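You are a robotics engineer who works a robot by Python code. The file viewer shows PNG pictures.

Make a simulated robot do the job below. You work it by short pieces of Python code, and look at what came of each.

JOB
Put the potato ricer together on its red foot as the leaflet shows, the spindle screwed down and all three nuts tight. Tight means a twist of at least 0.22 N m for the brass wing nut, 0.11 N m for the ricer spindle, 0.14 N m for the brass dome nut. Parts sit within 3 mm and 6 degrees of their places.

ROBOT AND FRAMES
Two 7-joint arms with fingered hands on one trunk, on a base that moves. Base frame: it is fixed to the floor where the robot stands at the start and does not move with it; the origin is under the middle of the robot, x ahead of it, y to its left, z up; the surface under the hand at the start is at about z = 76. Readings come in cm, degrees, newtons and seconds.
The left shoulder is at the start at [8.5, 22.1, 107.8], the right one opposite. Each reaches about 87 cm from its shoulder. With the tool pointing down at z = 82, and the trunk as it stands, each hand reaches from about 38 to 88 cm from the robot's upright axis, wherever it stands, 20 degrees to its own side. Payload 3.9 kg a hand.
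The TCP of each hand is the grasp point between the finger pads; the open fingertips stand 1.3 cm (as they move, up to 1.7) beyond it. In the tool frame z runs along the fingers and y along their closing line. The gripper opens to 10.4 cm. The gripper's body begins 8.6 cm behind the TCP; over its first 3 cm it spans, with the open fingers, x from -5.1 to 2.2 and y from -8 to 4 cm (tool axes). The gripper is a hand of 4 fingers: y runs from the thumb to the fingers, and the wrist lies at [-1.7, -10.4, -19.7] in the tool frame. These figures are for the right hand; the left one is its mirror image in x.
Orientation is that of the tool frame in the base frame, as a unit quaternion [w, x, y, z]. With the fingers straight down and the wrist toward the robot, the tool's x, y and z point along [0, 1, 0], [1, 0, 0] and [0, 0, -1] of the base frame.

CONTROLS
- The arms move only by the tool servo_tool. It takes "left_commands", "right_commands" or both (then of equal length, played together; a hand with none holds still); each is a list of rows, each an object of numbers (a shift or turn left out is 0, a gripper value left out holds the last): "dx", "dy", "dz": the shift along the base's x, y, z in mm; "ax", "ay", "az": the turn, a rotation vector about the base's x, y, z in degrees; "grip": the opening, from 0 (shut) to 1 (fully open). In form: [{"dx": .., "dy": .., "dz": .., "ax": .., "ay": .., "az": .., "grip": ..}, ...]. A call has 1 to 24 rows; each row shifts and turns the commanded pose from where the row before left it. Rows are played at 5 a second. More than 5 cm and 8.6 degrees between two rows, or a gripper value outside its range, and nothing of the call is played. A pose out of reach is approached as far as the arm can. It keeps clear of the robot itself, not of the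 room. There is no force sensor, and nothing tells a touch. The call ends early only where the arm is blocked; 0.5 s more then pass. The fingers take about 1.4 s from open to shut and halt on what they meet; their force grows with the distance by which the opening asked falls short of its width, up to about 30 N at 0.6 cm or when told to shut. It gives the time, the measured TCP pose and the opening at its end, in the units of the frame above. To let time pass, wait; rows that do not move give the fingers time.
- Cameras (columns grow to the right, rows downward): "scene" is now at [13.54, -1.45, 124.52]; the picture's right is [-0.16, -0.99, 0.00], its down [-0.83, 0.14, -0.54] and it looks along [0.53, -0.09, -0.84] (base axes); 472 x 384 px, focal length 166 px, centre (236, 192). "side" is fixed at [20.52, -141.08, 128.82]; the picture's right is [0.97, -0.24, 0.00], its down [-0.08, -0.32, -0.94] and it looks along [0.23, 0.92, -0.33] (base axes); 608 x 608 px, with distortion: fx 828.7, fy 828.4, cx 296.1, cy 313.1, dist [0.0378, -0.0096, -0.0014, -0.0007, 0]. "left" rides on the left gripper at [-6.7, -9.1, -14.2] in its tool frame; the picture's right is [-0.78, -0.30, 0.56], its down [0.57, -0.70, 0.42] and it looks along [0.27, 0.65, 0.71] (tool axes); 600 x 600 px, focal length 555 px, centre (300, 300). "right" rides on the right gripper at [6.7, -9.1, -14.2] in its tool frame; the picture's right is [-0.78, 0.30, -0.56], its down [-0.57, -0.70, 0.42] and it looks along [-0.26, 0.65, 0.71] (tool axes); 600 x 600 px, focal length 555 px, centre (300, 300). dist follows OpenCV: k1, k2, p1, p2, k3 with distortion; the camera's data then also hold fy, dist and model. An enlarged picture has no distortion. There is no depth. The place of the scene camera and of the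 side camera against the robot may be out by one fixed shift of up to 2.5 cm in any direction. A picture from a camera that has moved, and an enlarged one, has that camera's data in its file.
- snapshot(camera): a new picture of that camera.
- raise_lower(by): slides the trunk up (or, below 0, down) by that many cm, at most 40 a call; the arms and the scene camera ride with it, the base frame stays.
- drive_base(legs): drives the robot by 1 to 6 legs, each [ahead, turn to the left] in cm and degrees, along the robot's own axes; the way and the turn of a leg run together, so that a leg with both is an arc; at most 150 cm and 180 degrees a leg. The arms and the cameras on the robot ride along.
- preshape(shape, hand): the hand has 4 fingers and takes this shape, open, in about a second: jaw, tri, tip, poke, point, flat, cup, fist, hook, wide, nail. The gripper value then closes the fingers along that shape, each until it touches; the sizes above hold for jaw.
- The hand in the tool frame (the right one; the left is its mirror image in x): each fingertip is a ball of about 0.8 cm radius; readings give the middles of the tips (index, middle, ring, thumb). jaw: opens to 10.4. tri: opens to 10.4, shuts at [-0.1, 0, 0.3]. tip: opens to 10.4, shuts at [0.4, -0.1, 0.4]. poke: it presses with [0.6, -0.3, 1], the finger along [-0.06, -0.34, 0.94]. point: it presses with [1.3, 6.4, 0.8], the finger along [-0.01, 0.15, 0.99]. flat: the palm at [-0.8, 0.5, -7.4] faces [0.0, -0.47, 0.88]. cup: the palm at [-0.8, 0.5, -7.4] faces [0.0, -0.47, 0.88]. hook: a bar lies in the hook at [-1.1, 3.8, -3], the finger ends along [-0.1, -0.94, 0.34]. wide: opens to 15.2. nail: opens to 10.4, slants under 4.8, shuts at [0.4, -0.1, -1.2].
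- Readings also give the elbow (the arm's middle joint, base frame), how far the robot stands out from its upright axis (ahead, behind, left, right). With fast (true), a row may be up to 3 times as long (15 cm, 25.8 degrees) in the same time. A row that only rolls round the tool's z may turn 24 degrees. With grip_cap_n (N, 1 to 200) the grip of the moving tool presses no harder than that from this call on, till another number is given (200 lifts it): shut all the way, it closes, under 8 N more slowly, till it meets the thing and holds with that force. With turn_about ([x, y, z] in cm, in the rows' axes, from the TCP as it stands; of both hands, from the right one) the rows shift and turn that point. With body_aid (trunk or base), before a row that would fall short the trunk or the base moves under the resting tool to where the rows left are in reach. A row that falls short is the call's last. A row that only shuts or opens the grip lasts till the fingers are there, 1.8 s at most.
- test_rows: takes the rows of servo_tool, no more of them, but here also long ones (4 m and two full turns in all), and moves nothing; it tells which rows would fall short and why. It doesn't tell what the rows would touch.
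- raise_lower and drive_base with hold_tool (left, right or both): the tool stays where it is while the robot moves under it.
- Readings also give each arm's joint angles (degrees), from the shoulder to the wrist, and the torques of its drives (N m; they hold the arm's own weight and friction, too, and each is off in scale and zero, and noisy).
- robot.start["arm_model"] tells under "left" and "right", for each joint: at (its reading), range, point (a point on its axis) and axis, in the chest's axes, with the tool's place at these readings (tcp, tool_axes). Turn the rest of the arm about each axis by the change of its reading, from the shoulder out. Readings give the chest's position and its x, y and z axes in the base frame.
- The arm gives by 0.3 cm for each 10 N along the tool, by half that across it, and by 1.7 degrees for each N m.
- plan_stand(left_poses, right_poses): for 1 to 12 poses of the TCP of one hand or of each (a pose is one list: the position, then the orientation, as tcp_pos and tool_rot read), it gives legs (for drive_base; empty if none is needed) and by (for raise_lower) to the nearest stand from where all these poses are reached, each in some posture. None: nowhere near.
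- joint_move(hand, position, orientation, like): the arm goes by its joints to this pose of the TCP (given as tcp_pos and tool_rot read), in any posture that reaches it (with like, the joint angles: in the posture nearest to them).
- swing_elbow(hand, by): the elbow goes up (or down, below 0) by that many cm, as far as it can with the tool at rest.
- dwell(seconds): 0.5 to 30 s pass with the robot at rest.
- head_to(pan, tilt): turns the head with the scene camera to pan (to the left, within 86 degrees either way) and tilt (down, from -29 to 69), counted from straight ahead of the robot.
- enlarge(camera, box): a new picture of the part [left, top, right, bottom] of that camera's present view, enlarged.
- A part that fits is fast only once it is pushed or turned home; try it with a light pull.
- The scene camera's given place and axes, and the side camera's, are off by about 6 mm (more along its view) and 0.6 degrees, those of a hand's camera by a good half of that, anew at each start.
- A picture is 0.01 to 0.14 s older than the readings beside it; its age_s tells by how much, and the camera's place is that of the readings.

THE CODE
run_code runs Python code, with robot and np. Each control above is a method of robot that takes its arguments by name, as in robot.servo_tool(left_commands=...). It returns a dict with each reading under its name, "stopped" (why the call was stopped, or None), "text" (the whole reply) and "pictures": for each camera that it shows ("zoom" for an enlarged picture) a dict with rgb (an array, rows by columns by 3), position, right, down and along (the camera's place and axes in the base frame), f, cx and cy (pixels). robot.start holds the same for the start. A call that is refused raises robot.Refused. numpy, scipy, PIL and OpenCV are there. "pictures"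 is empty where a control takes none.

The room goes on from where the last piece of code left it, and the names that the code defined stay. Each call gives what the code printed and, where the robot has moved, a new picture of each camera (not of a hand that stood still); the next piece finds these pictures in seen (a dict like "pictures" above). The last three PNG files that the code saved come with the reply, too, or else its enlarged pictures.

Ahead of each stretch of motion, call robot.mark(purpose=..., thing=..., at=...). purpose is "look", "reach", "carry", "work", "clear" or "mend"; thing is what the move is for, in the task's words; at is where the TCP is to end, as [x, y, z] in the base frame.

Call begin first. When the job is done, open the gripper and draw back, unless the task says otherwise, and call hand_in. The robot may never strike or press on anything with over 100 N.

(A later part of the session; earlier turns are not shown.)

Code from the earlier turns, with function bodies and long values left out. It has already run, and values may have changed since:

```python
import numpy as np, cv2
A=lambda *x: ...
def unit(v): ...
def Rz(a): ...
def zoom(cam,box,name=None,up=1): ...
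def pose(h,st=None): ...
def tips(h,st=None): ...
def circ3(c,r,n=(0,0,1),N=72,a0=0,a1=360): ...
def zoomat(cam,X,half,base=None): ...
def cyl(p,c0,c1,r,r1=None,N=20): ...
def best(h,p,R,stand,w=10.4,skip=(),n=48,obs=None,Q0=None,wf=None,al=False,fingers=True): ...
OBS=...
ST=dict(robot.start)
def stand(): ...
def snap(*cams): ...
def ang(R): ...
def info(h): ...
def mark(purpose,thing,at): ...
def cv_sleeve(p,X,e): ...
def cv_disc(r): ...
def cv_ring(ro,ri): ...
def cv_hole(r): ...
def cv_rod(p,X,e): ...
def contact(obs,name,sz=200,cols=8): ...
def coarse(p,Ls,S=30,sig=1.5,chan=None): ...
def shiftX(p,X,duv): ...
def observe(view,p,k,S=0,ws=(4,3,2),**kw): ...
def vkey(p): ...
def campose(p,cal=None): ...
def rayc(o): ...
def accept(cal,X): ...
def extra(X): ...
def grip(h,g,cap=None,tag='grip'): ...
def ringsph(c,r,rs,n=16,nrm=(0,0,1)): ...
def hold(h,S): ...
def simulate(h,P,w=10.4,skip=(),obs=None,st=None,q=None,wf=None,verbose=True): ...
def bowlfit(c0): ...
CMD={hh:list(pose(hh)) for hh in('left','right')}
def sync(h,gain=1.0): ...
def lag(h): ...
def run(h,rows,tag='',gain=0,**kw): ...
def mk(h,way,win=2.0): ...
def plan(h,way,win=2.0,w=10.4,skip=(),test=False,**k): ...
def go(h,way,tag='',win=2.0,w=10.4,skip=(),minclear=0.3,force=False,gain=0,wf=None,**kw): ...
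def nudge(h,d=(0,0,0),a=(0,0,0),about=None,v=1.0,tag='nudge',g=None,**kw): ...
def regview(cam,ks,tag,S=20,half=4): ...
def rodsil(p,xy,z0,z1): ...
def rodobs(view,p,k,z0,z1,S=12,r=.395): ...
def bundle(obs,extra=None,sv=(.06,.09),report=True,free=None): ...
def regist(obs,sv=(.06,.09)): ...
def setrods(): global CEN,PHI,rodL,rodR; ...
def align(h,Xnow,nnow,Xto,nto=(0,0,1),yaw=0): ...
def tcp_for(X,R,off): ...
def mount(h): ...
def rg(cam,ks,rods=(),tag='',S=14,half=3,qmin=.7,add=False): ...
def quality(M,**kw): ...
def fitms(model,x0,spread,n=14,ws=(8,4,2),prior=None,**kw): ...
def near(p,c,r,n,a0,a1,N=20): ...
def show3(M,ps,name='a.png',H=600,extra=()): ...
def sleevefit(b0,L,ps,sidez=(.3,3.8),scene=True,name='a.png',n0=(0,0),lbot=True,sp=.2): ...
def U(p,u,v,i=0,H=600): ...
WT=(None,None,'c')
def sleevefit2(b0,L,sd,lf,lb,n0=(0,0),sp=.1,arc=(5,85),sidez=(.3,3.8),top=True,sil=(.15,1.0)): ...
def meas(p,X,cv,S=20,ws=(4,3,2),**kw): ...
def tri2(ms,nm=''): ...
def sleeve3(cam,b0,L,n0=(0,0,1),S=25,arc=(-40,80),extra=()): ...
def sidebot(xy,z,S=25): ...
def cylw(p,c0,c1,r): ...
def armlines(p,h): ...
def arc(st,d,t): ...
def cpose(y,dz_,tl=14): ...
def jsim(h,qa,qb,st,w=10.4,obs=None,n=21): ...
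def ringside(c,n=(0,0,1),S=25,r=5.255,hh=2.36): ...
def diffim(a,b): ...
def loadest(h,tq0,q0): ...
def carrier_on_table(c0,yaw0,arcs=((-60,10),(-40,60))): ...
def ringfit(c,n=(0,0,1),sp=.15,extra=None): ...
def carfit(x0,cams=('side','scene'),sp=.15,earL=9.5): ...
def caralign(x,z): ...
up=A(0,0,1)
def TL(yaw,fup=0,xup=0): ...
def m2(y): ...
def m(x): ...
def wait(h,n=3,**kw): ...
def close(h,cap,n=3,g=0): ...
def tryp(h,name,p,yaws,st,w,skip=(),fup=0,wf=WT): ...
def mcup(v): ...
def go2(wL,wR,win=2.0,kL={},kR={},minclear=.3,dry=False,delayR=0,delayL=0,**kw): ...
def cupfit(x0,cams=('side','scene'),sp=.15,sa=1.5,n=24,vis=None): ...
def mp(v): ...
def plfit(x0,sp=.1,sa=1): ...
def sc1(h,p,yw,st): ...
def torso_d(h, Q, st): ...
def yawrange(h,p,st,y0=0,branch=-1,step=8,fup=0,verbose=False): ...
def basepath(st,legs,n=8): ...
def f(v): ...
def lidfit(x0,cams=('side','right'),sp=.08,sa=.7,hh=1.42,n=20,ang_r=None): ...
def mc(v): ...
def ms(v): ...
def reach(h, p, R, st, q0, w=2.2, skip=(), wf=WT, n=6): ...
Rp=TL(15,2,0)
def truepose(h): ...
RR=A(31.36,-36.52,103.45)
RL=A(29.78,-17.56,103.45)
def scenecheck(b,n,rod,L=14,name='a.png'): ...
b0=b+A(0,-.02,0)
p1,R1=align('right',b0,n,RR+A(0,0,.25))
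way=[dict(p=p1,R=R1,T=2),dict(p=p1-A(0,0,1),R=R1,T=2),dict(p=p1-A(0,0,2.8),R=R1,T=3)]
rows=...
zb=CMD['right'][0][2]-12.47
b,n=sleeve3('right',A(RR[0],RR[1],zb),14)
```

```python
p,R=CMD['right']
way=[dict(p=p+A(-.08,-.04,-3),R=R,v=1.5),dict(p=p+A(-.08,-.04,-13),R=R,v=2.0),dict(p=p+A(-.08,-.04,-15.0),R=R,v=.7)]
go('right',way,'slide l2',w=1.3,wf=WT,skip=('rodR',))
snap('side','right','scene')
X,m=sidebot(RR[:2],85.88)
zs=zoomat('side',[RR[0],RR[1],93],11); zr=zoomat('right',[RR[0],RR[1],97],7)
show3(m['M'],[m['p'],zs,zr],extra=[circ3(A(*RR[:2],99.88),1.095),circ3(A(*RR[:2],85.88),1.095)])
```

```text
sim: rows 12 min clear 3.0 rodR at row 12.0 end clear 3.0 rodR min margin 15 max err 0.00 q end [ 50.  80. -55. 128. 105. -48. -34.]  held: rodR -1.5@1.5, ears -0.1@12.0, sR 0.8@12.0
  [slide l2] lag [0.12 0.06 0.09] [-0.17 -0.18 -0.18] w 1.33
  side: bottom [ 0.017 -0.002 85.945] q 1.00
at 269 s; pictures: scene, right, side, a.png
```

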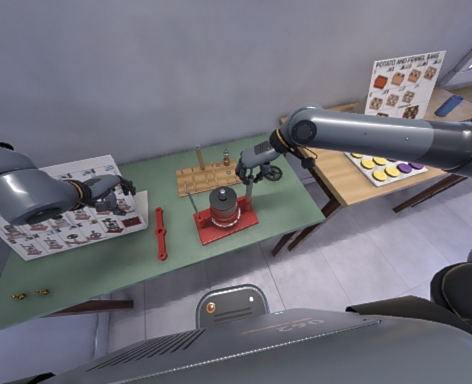

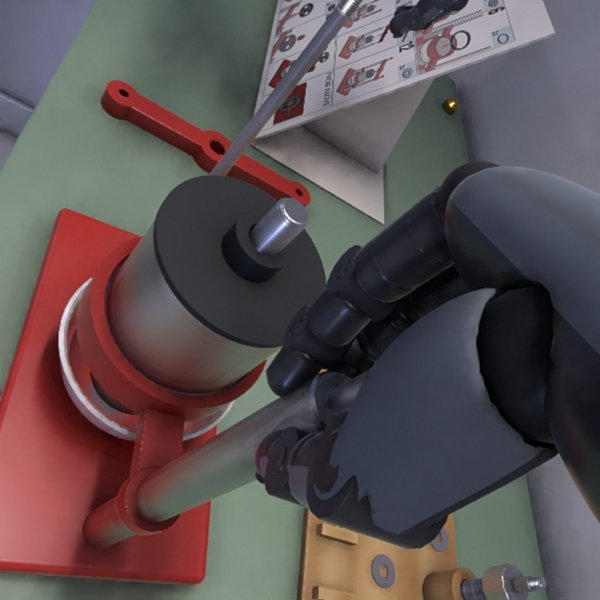

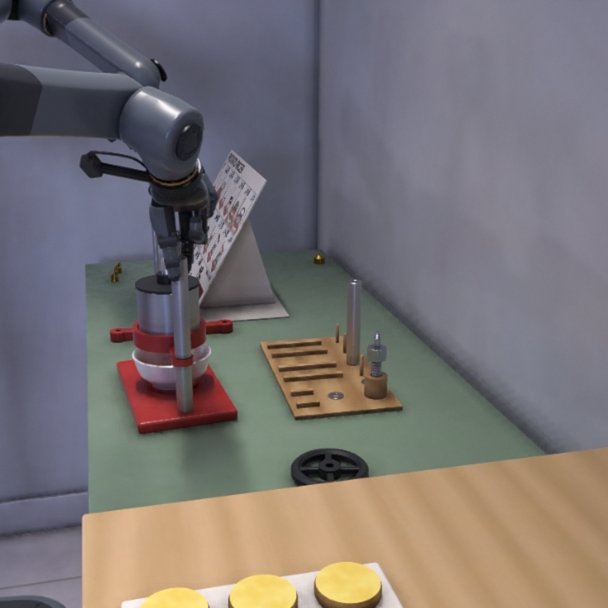

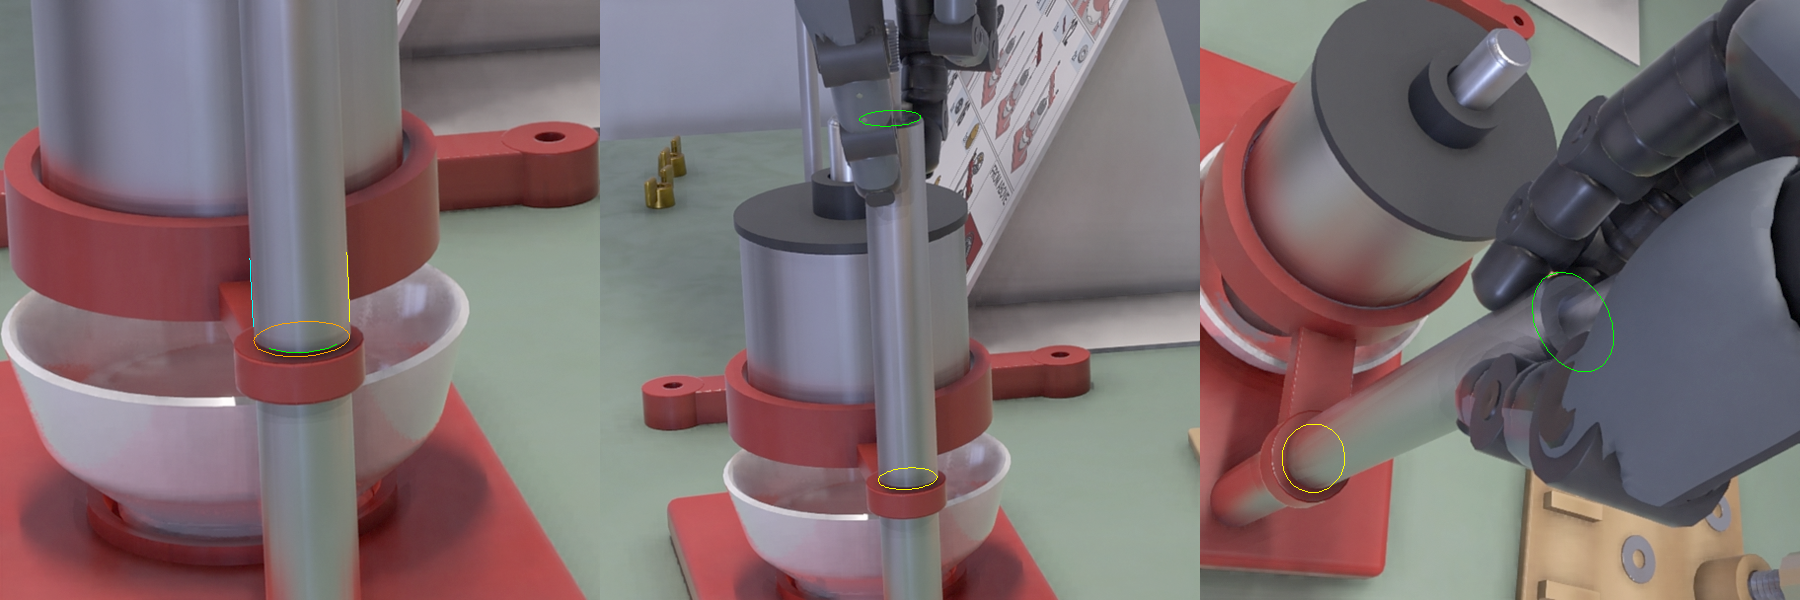

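```python
hold('right',None); OBS['lR']=('c',31.36,-36.52,85.9,99.9,1.1)
p,R=CMD['right']
mark('clear','long sleeve',p+A(0,0,7.5))
run('right',[dict(grip=.36)],'open')
tp=A(59.88,-23.48,89.4)
mark('reach','long sleeve',tp)
way=[dict(p=p+A(0,0,7.6),R=R,v=3.5),dict(p=A(37,-34,107),R=Rz(-12)@R),dict(p=tp+A(-2,-.8,8),R=Rz(4)@Rp),dict(p=tp+A(0,0,4),R=Rp,v=3),dict(p=tp,R=Rp,v=1.6)]
go('right',way,'to l1',w=3.7,wf=WT,skip=('l1','lR'),win=1.5)
snap('side','right')
ob=rg('right',['l1','w1'],tag='at l1')
b,n=sleeve3('right',A(59.94,-23.69,76.85),14)
pt,Rt=truepose('right'); X=b+n*12.2; print(pt,CMD['right'][0],'sleeve in tool',(X-pt)@Rt)
```

```text
[open] lag [0.12 0.04 0.11] [-0.17 -0.18 -0.18] w 3.87
sim: rows 16 min clear 1.1 rodR at row 0.5 end clear 3.3 rodR min margin 15 max err 0.01 q end [ 68.  19. -76.  58.  48. -43.  43.] 
  [to l1] lag [ 0.02 -0.08 -0.06] [ 0.07 -0.12  0.37] w 3.88
   right l1 [ 0.01 -0.06  0.03] q0.6; w1 [ 0.01 -0.05  0.03] q0.4;
   bottom [ 59.99  -23.765  76.775] miss [0.069 0.069] q [0.68, 0.89]
   top [ 59.951 -23.761  90.887] miss [0.018 0.018] q [0.65, 0.86]
   length 14.11 tilt [-0.156  0.015]
[ 59.9  -23.56  89.34] [ 59.88 -23.48  89.4 ] sleeve in tool [-0.21  -0.013  0.364]
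at 274 s; pictures: scene, right, side, a.png
```

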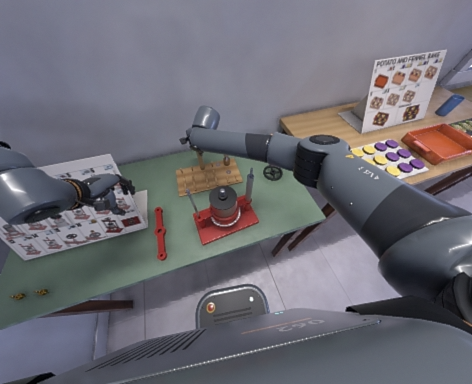

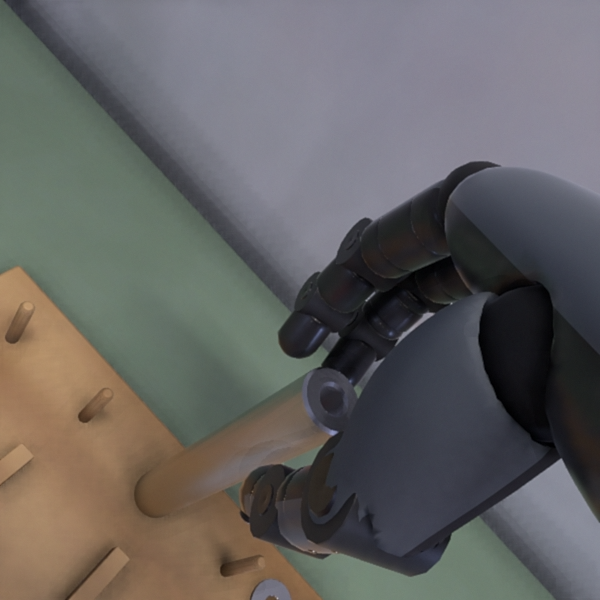

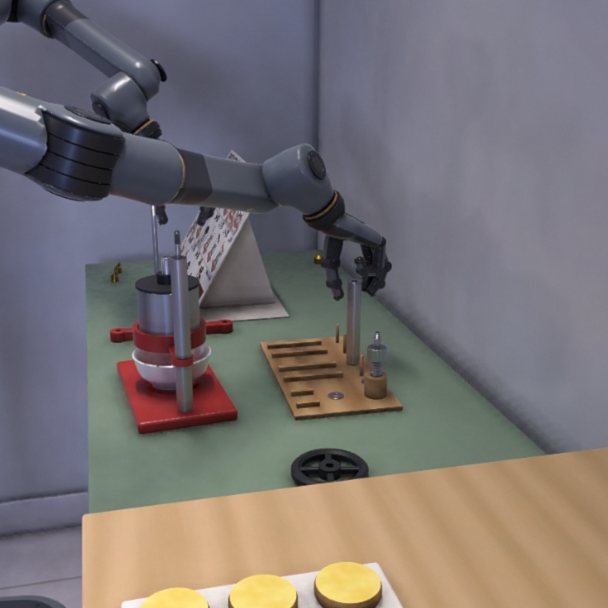

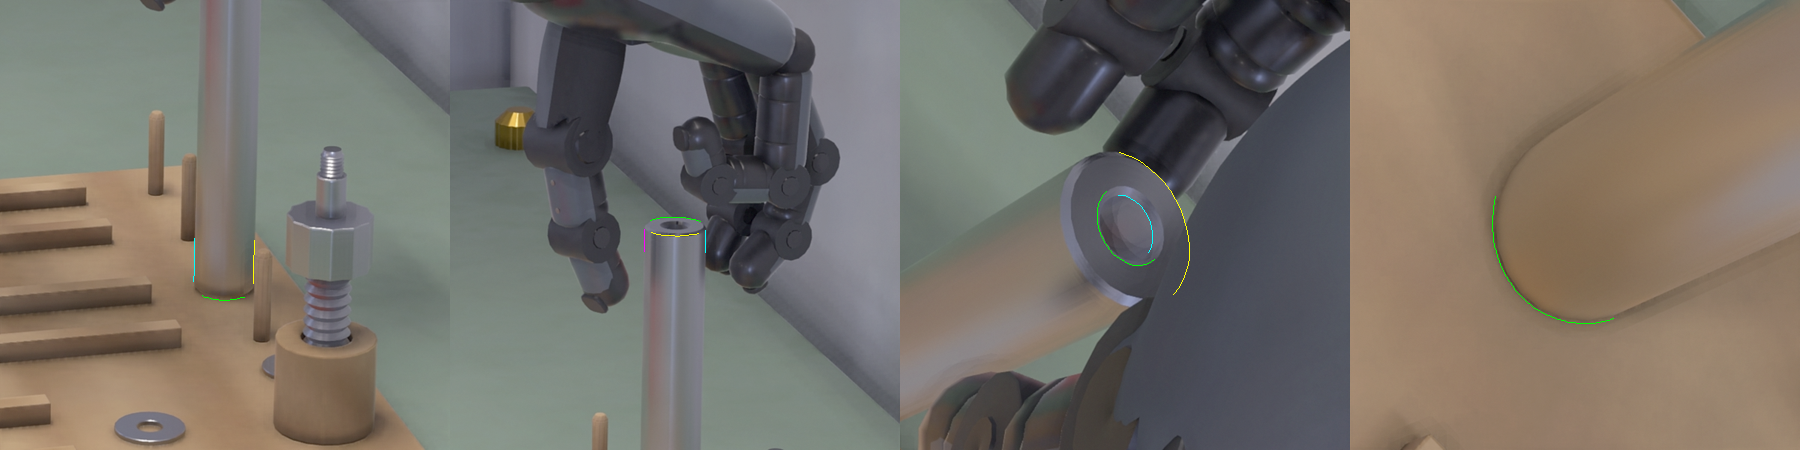

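```python
close('right',15,n=4)
snap('side','right')
b,n=sleeve3('right',A(59.94,-23.72,76.85),14)
pt,Rt=pose('right'); X=b+n*12.2; print(pt,CMD['right'][0],'sleeve in tool',(X-pt)@Rt, 'tips',((tips('right')-pt)@Rt).round(2))
b=A(b[0],b[1],76.87)
OBS.pop('l1'); OBS['peg4']=('c',59.95,-23.72,76.8,80.4,.4)
hold('right',[[*(b+n*s),1.1] for s in np.linspace(1,13,9)])
p,R=CMD['right']
p1,R1=align('right',b,n,RL+A(0,0,.6),yaw=60); p1=p1+A(0,.07,0)
way=[dict(p=p+A(0,0,1.5),R=R,v=1.0),dict(p=p+A(0,0,6),R=R,v=3),dict(p=A(50,-22,108),R=Rz(25)@R),dict(p=A(36,-18.5,p1[2]+1.2),R=Rz(-8)@R1),dict(p=p1,R=R1,v=2)]
rows,out=plan('right',way,w=1.3,wf=WT,test=True); print(p1,pose('left')[0],ST['left_elbow'])
```

```text
[close] lag [ 0.03 -0.06 -0.06] [-0.07 -0.3   0.27] w 1.36
   bottom [ 59.893 -23.747  76.773] miss [0.025 0.025] q [0.17, 0.8]
   top [ 60.004 -23.711  90.885] miss [0.011 0.011] q [0.5, 0.73]
   length 14.11 tilt [0.45  0.144]
[ 59.91 -23.54  89.34] [ 59.88 -23.48  89.4 ] sleeve in tool [-0.189  0.015  0.369] tips [[ 0.87  1.33  0.25]
 [-1.15  1.34  0.42]
 [-2.98 -0.69 -6.23]
 [ 0.03 -1.62  0.34]]
sim: rows 17 min clear 3.2 rodR at row 0.5 end clear 12.0 rodL min margin 16 max err 0.01 q end [ 74.  53. -48. 128.  96. -67.   7.]  held: peg4 -1.4@1.0, board 0.2@0.5, rodL 0.5@17.0
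test: every row is in reach
[ 29.521 -17.469 116.58 ] [36.    1.48 96.88] [8.75, 29.26, 134.51]
at 276 s; pictures: scene, right, side, a.png
```

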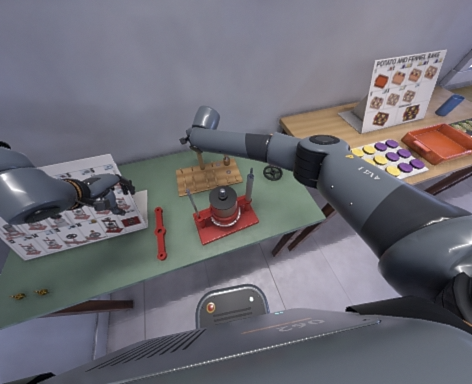

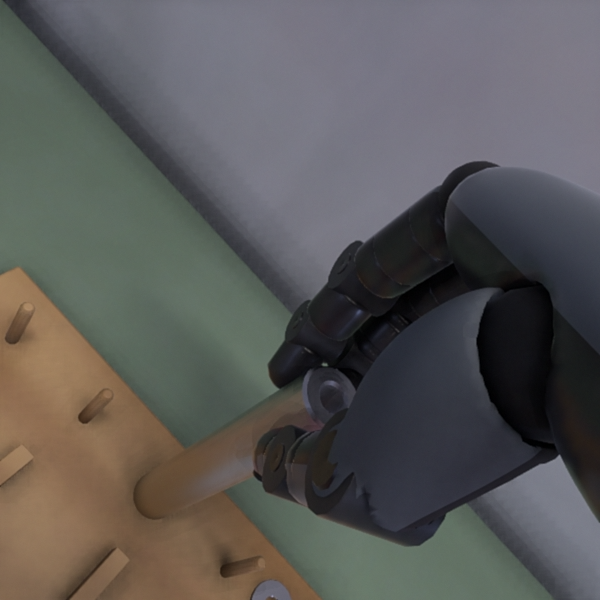

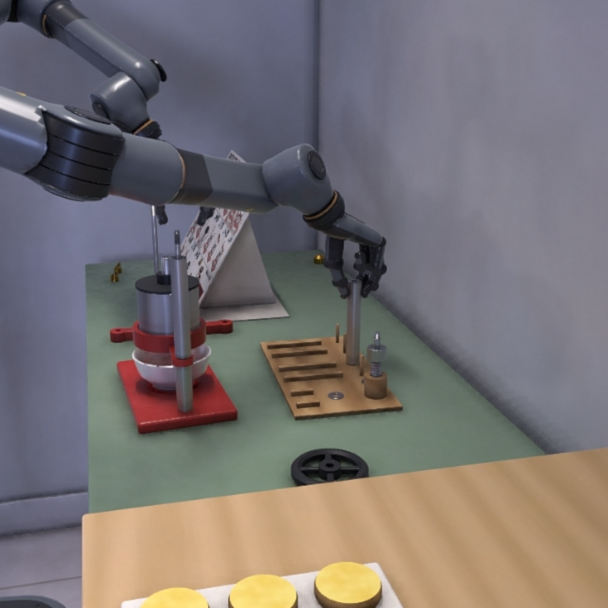

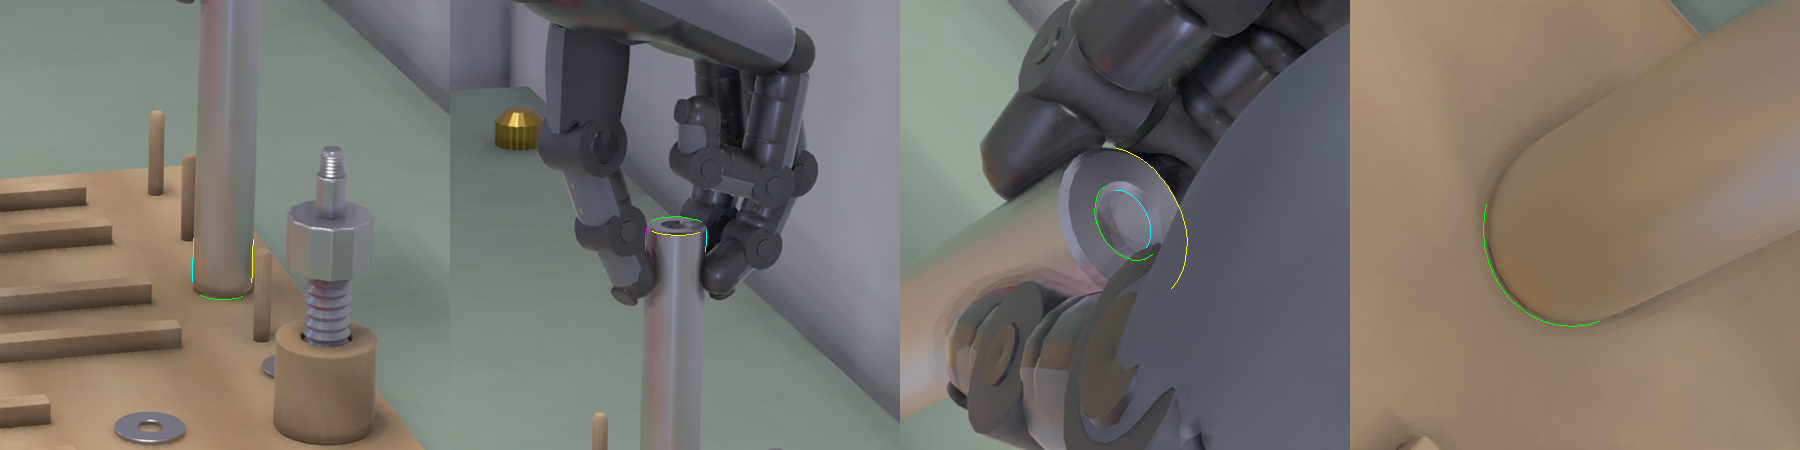

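```python
mark('carry','long sleeve',p1)
go('right',way,'l1 to rod',w=1.3,wf=WT)
snap('side','right','scene')
ob=rg('right',['b0','b2'],rods=[('rodL',90,101)],tag='l1 over',qmin=.5)
b,n=sleeve3('right',RL+A(0,0,.6),14,extra=[circ3(RL,.3),circ3(RL-A(0,0,1.8),.395)])
scenecheck(b,n,RL,name='b.png')
print(truepose('right')[0],pose('right')[0],CMD['right'][0])
```

```text
sim: rows 17 min clear 3.2 rodR at row 0.5 end clear 12.0 rodL min margin 16 max err 0.01 q end [ 74.  53. -48. 128.  96. -67.   7.]  held: peg4 -1.4@1.0, board 0.2@0.5, rodL 0.5@17.0
  [l1 to rod] lag [ 0.09  0.06 -0.05] [ 0.11  0.29 -0.05] w 1.28
   right b0 [0.21 0.07 0.04] q1.0; b2 [0.18 0.05 0.1 ] q1.0; rodL [ 0.04 -0.04  0.  ] q0.8;
  view right [-0.062 -0.009 -0.035 -0.021 -0.14   0.023] worst 0.6 sigma
   bottom [ 29.506 -17.407 104.023] miss [0.019 0.019] q [0.85, 0.56]
   top [ 29.401 -17.648 118.22 ] miss [0.037 0.037] q [0.1, 0.25]
   length 14.20 tilt [-0.421 -0.973]
  fit [-17.563] q ['0.91', '0.91', '0.91', '0.91']
  fit [0.027] q ['0.66', '0.66', '0.66', '0.66']
  fit [0.114] q ['0.44', '0.44', '0.44', '0.44']
scene: rod dy -0.00; sleeve low dy 0.03, high dy 0.11 -> low-rod 0.18
[ 29.506 -17.436 116.496] [ 29.61 -17.41 116.53] [ 29.521 -17.469 116.58 ]
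at 280 s; pictures: scene, right, side, a.png, b.png
```

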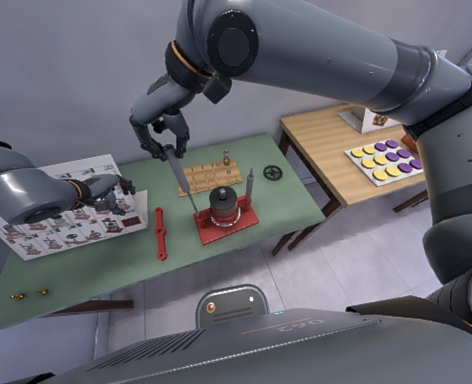

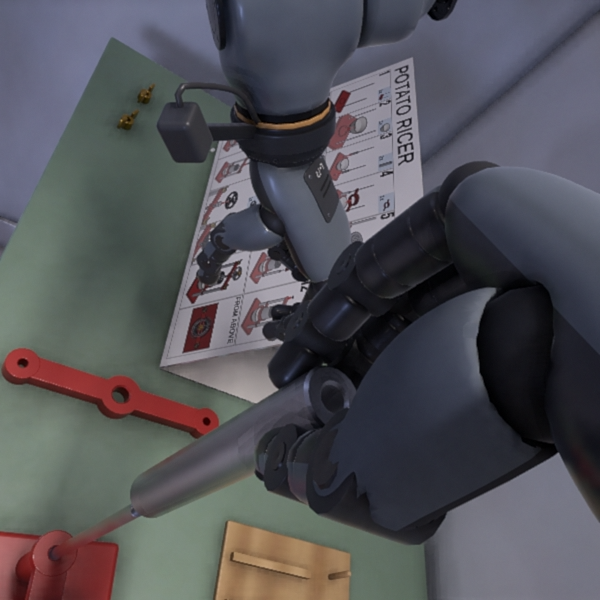

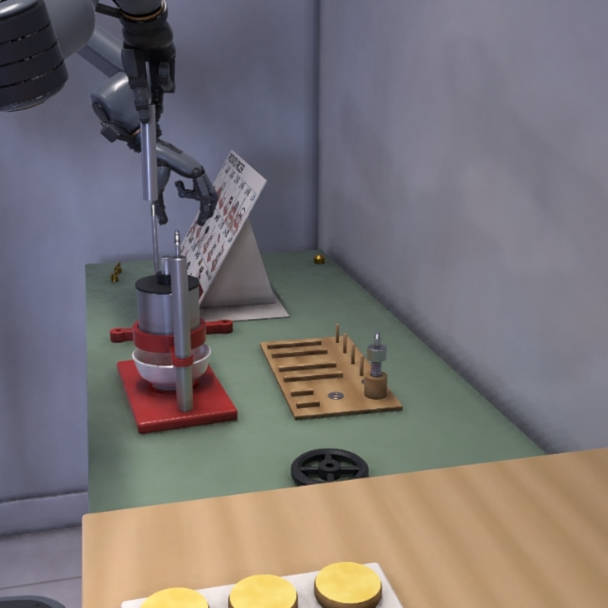

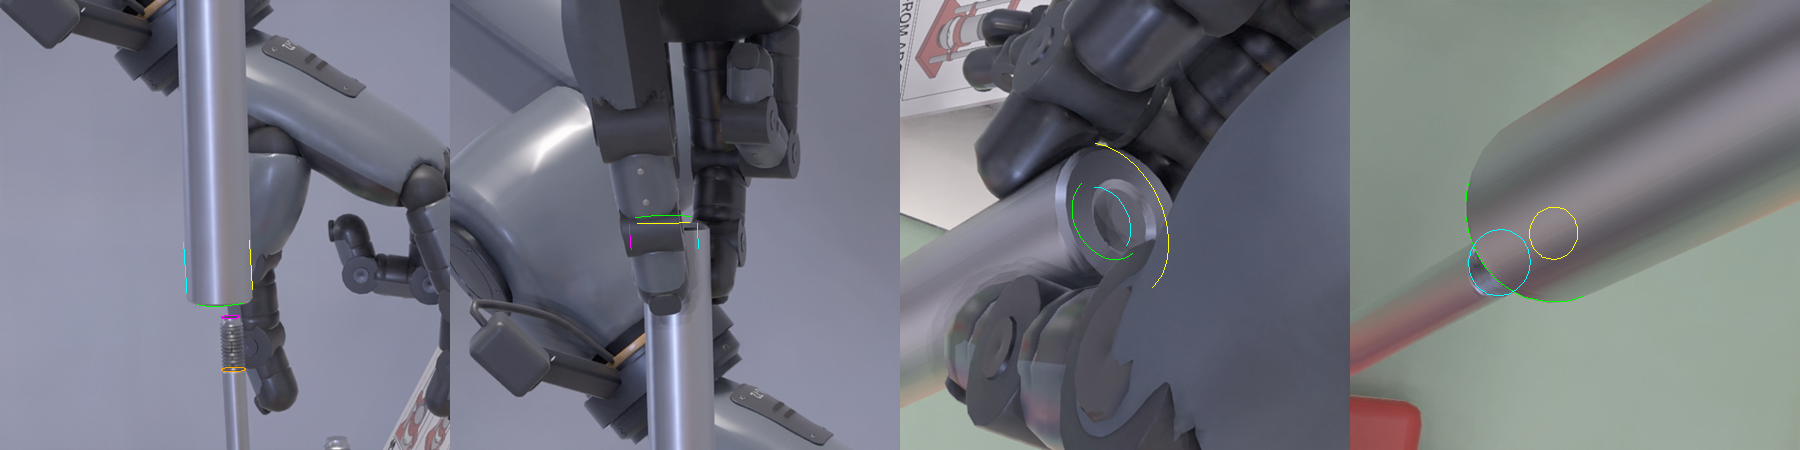

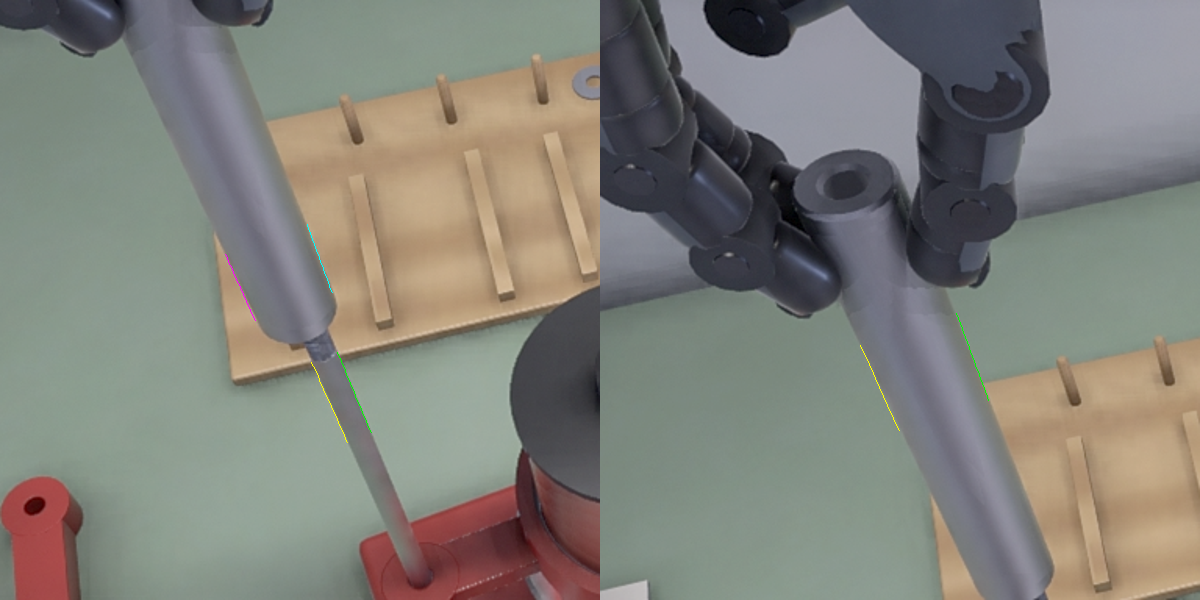

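```python
def axisfit(b0,n0,L,r,segs,n=16,name='a.png'):
    """b0 bottom, segs: list of (cam,s0,s1)"""
    Z=[(zoomat(c,b0+n0*(s0+s1)/2,max(3,(s1-s0)/2+1.5)),s0,s1) for c,s0,s1 in segs]
    def m(v):
        nn=unit(A(np.radians(v[2]),np.radians(v[3]),1)); bb=A(v[0],v[1],b0[2])
        return [(z,l) for z,s0,s1 in Z for l in cyl(z,bb+nn*s0,bb+nn*s1,r)]
    x=fitms(m,[b0[0],b0[1],np.degrees(n0[0]),np.degrees(n0[1])],[.06,.06,.5,.5],n=n)
    show3(m(x),[z for z,_,_ in Z],name,H=450)
    return A(x[0],x[1],b0[2]),unit(A(np.radians(x[2]),np.radians(x[3]),1))
b,n=axisfit(A(29.51,-17.40,104.03),unit(A(.01,-.005,1)),14,1.095,[('side',.3,9),('scene',.3,10),('right',.3,7)])
```

```text
fit [ 29.456 -17.445   1.568   0.261] q ['0.61', '0.61', '0.61', '0.61']
at 280 s; pictures: a.png
```

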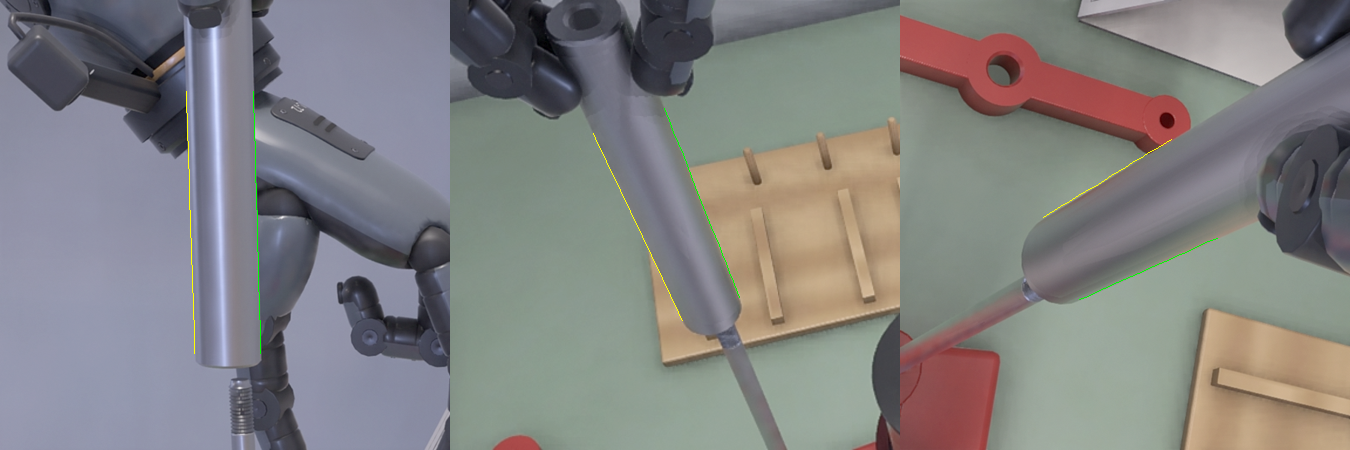

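```python
b0=A(29.47,-17.43,104.03); n0=unit(A(np.radians(1.45),np.radians(.2),1))
p,R=CMD['right']; p1,R1=align('right',b0,n0,RL+A(0,0,.4)); d=(p1-p)*10; a=ang(R1@R.T); print(d,a)
mark('carry','long sleeve',p1-A(0,0,18))
rows=[dict(dx=d[0],dy=d[1],dz=d[2],ax=a[0],ay=a[1]),dict(dz=-1.5),dict(dz=-2.5),dict(dz=-5),dict(dz=-6),dict(dz=-6),dict(dz=-6),dict(dz=-4)]
run('right',rows,'start on rod')
snap('side','right','scene')
zb=103.85-3.1; X,m=sidebot(RL[:2],zb); print('expected',zb)
b,n=axisfit(A(RL[0],RL[1],X[2]),up,14,1.095,[('side',.3,9),('scene',.3,10),('right',.3,7)])
print(pose('right')[0],CMD['right'][0])
```

```text
[-0.075 -1.738 -1.829] [ 0.2  -1.45 -0.  ]
  [start on rod] lag [0.08 0.07 0.07] [-0.07  0.12 -0.09] w 1.28
  side: bottom [ -0.054   0.004 100.926] q 0.93
expected 100.75
  fit [ 29.922 -17.542   0.142   0.083] q ['0.75', '0.75', '0.75', '0.75']
[ 29.59 -17.57 113.37] [ 29.513 -17.643 113.297]
at 282 s; pictures: scene, right, side, a.png
```

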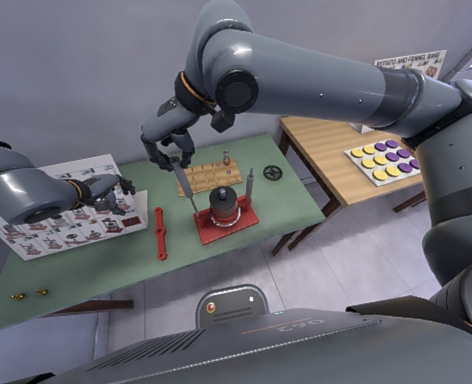

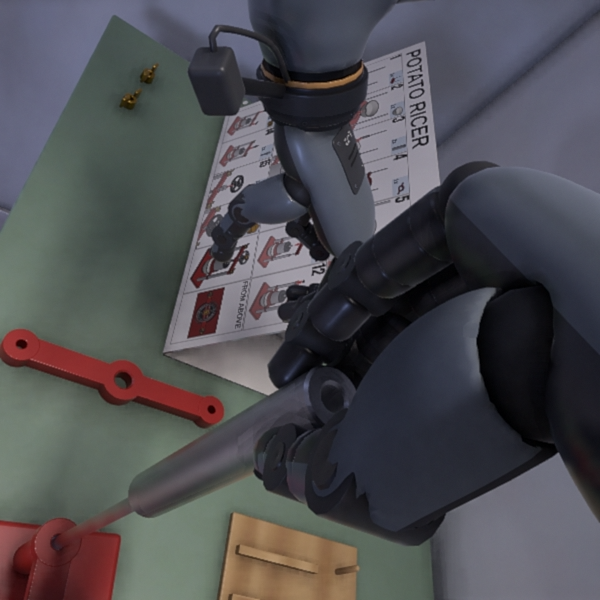

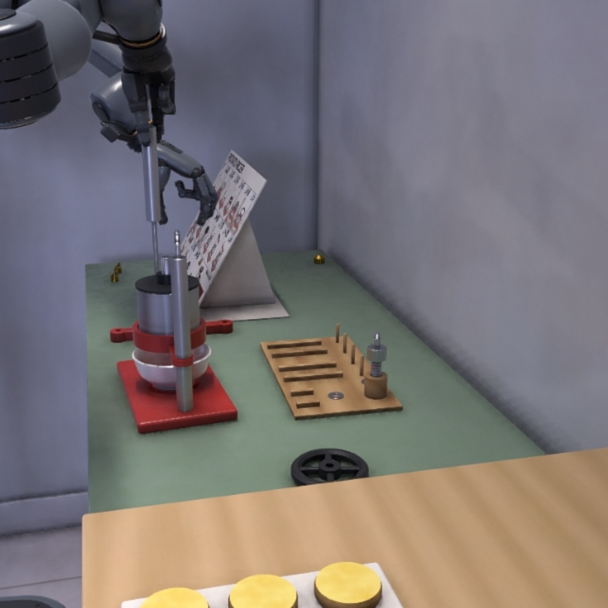

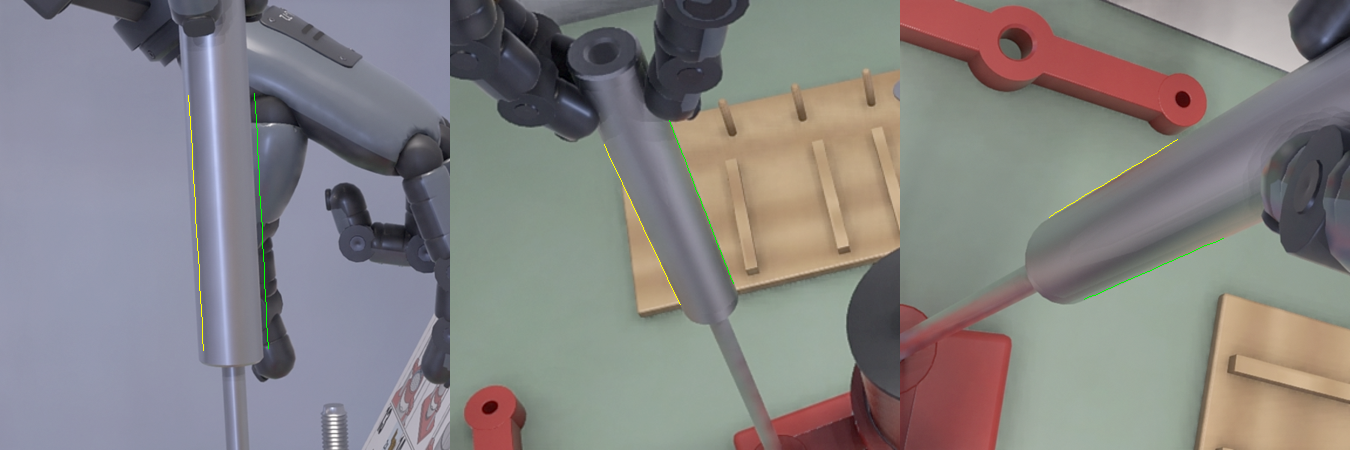

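```python
p,R=CMD['right']
way=[dict(p=p+A(0,0,-3),R=R,v=1.5),dict(p=p+A(0,0,-13),R=R,v=2.0),dict(p=p+A(0,0,-15.05),R=R,v=.7)]
go('right',way,'slide l1',w=1.3,wf=WT,skip=('rodL',))
snap('side','right','scene')
zs=zoomat('side',[RL[0],RL[1],99],5); zr=zoomat('right',[RL[0],RL[1],86],4); zc=zoomat('scene',[RL[0],RL[1],88],6)
show3([],[zs,zr,zc],extra=[circ3(A(*RL[:2],99.88),1.095),circ3(A(*RL[:2],85.88),1.095)])
```

```text
sim: rows 12 min clear 2.9 rodL at row 12.0 end clear 2.9 rodL min margin 12 max err 0.01 q end [ 58.  52. -68. 130.  68. -51.   4.]  held: rodL -1.4@5.5, ears -0.2@12.0, sL 0.8@12.0
  [slide l1] lag [ 0.06 -0.03 -0.01] [-0.09  0.01 -0.09] w 1.29
at 285 s; pictures: scene, right, side, a.png
```

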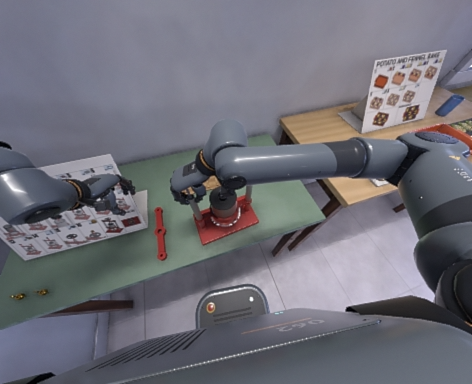

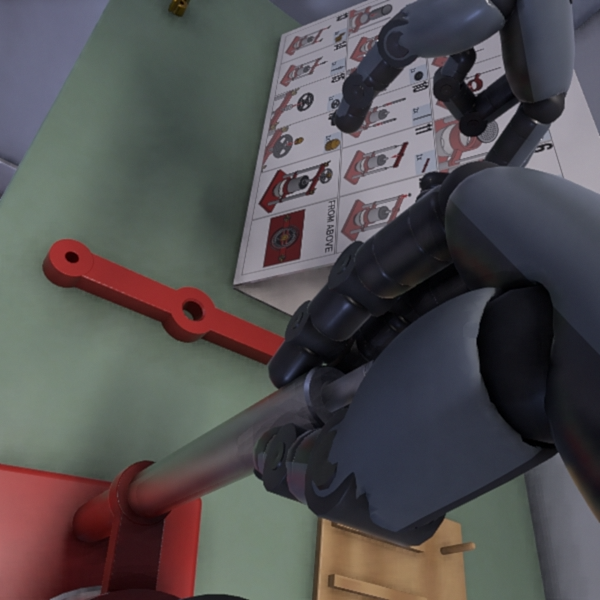

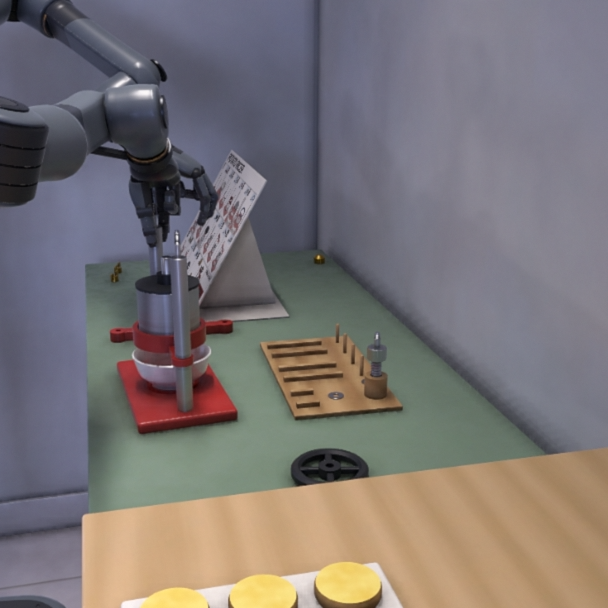

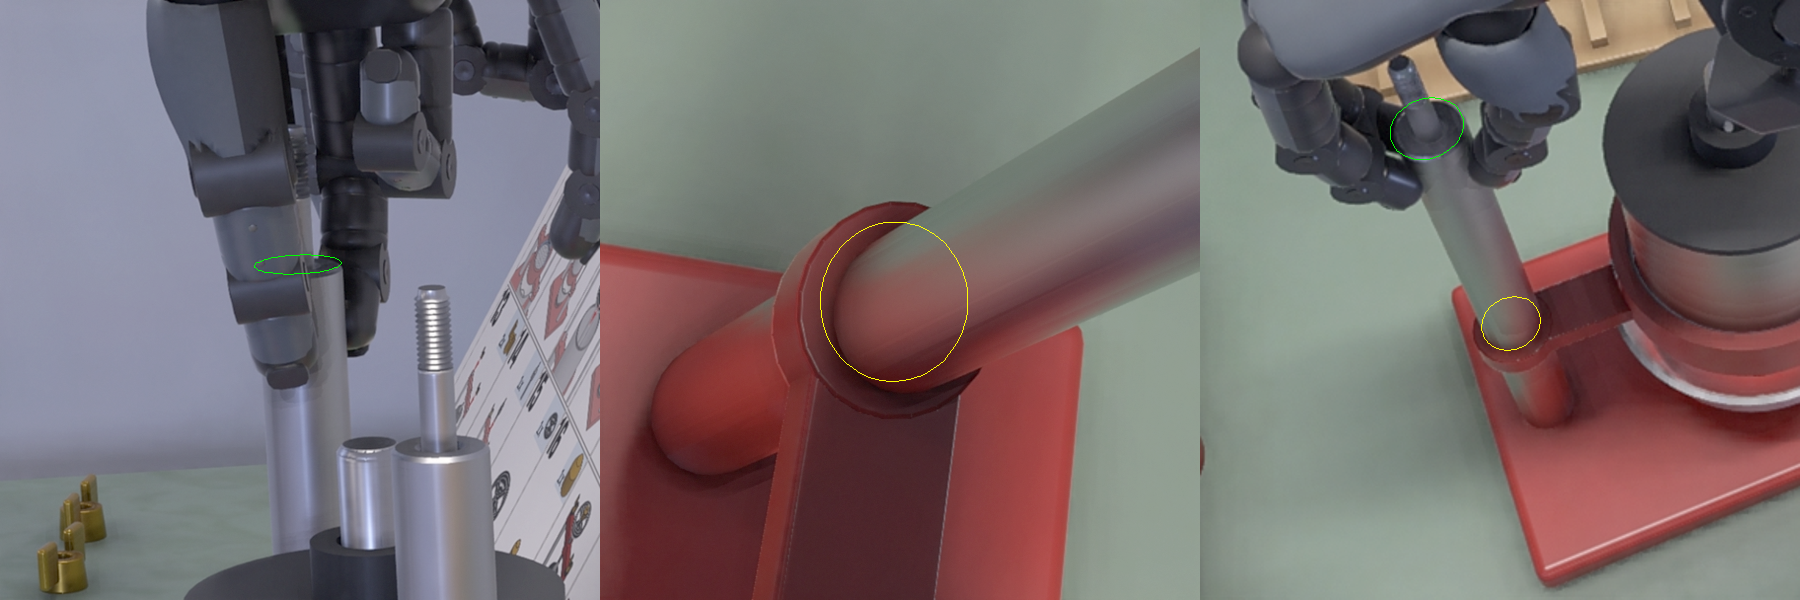

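```python
snap('left','right','scene')
from PIL import Image
z1=zoom('right',[240,20,440,280]); z2=zoom('left',[0,430,470,600]); z3=zoom('right',[30,200,310,400])
print(z1['rgb'].shape,z2['rgb'].shape)
Image.fromarray(np.rot90(z1['rgb'],1).copy()).resize((1200,int(1200*z1['rgb'].shape[1]/z1['rgb'].shape[0]))).save('a.png')
Image.fromarray(z3['rgb']).resize((1000,int(1000*z3['rgb'].shape[0]/z3['rgb'].shape[1]))).save('b.png')
import os,glob; print(sorted(glob.glob('*.png'))[:60])
```

```text
(600, 600, 3) (600, 600, 3)
['a.png', 'b.png', 'c.png']
at 285 s; pictures: a.png, b.png
```

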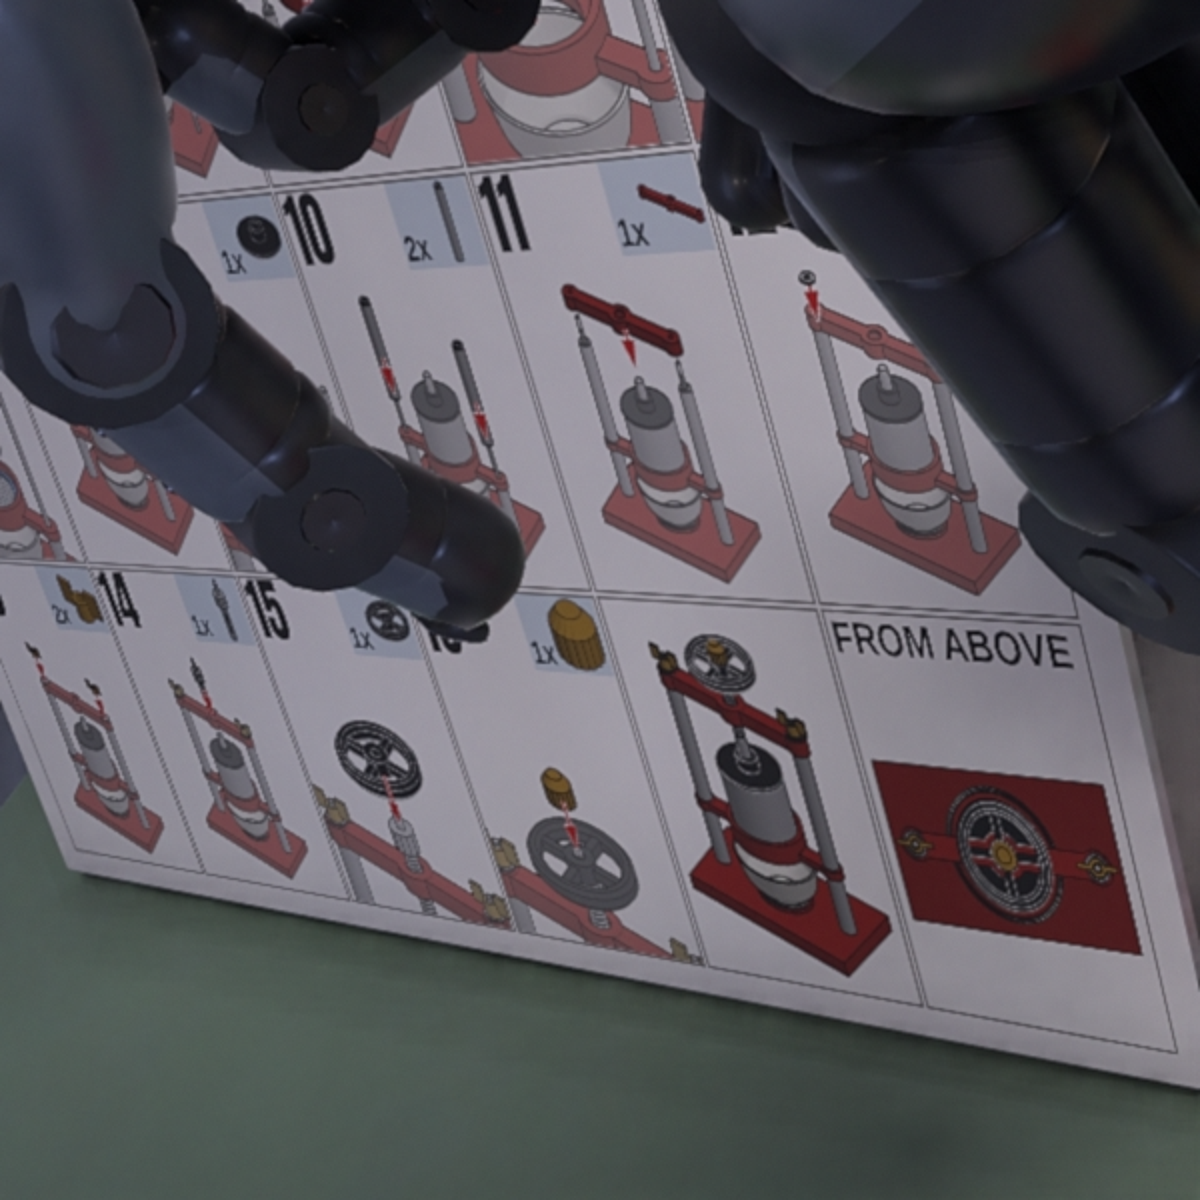

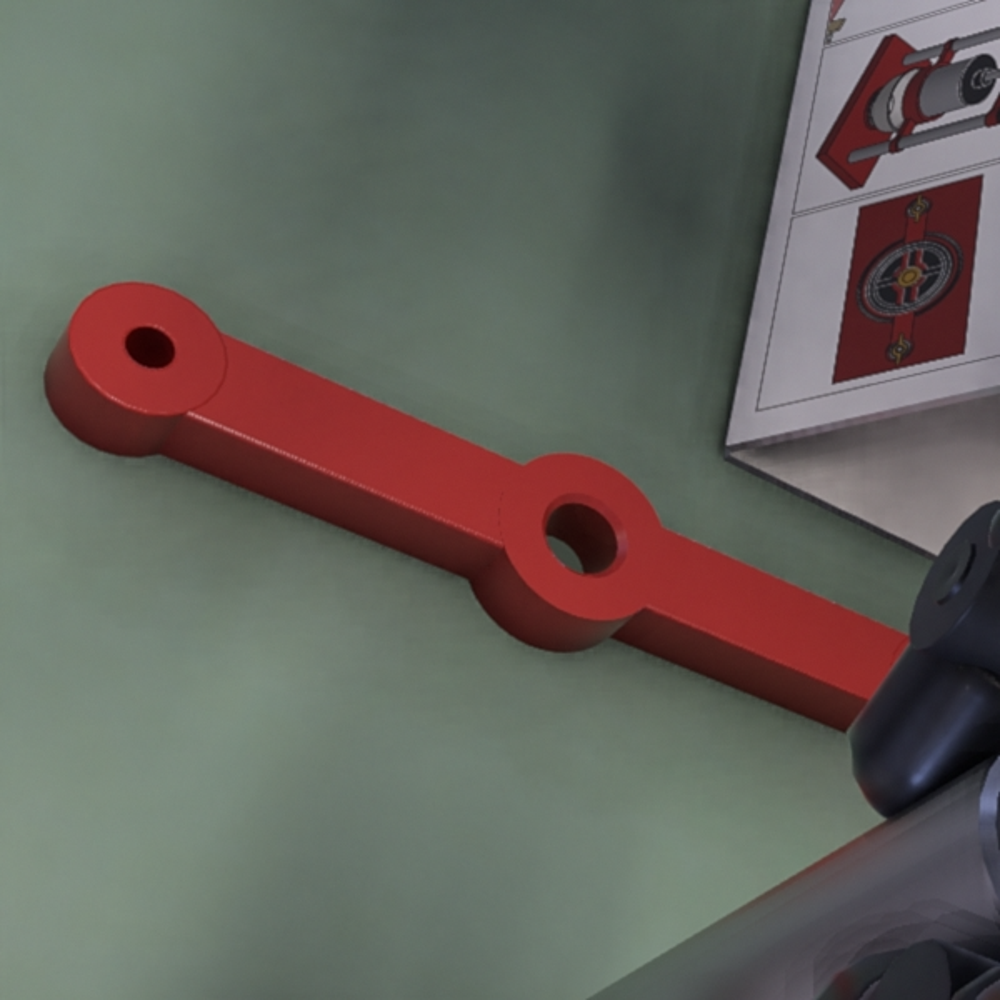

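```python
OBS['lL']=('c',29.78,-17.56,85.9,99.9,1.1)
st=stand(); qL=np.array(ST['left_joint angles'],float); print(qL, robot.start['arm_model']['left'].keys() if isinstance(robot.start['arm_model']['left'],dict) else '')
try: print([j['range'] for j in robot.start['arm_model']['left']['joints']])
except Exception as e: print(e)
BC=A(33.02,-1.25,0)
for y in (-90,90):
    q,e,c,k,m=reach('left',BC+A(0,0,77.6),TL(y,0,0),st,qL,w=5,skip=('bar','table')); print('servo to yaw',y,q.round(),'err %.1f clear %.1f %s margin %.0f'%(e,c,k,m))
for nm,pp,y in (('pick',BC+A(0,0,77.6),-90),('place hi',A(30.57,-27.04,105.5),4.8),('place',A(30.57,-27.04,101.4),4.8)):
    r=best('left',pp,TL(y,0,0),st,4,('bar','table'),n=40,wf=WT,al=True)
    Q,c,kk,mg=r
    for sg in(-1,1):
        ok=np.sign(Q[:,5])==sg
        if ok.any():
            i=np.where(ok,np.minimum(mg,c*5),-99).argmax(); print(nm,sg,Q[i].round(),'clear %.1f %s margin %.0f'%(c[i],kk[i],mg[i]))
```

```text
[ 102.7  102.4 -120.4  129.7 -122.5   37.2 -121.9] dict_keys(['at', 'range', 'point', 'axis', 'slides', 'tcp', 'tool_axes'])
'joints'
servo to yaw -90 [  92.   58. -139.   96. -164.  -23. -127.] err 0.0 clear 1.5 support margin 0
servo to yaw 90 [  68.   48. -101.   91. -113.   89.  -15.] err 0.0 clear 0.5 lL margin 26
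pick -1 [   3.  -11.   18.  104.   27. -107.  -90.] clear 1.5 support margin 8
pick 1 [   0.   -0.   25.   92. -144.  102.   78.] clear 1.5 support margin 13
place hi -1 [ 113.   43. -101.  134.   68.  -81.  131.] clear 7.0 stem margin 10
place hi 1 [ 123.   39. -104.  113.  -99.   72.  -67.] clear 7.0 stem margin 31
place -1 [ 83.  40. -86. 131.  49. -99. 123.] clear 3.2 stem margin 13
place 1 [ 121.   35. -107.  112. -103.   69.  -62.] clear 3.2 stem margin 32
at 285 s; pictures: none, as the robot has not moved
```

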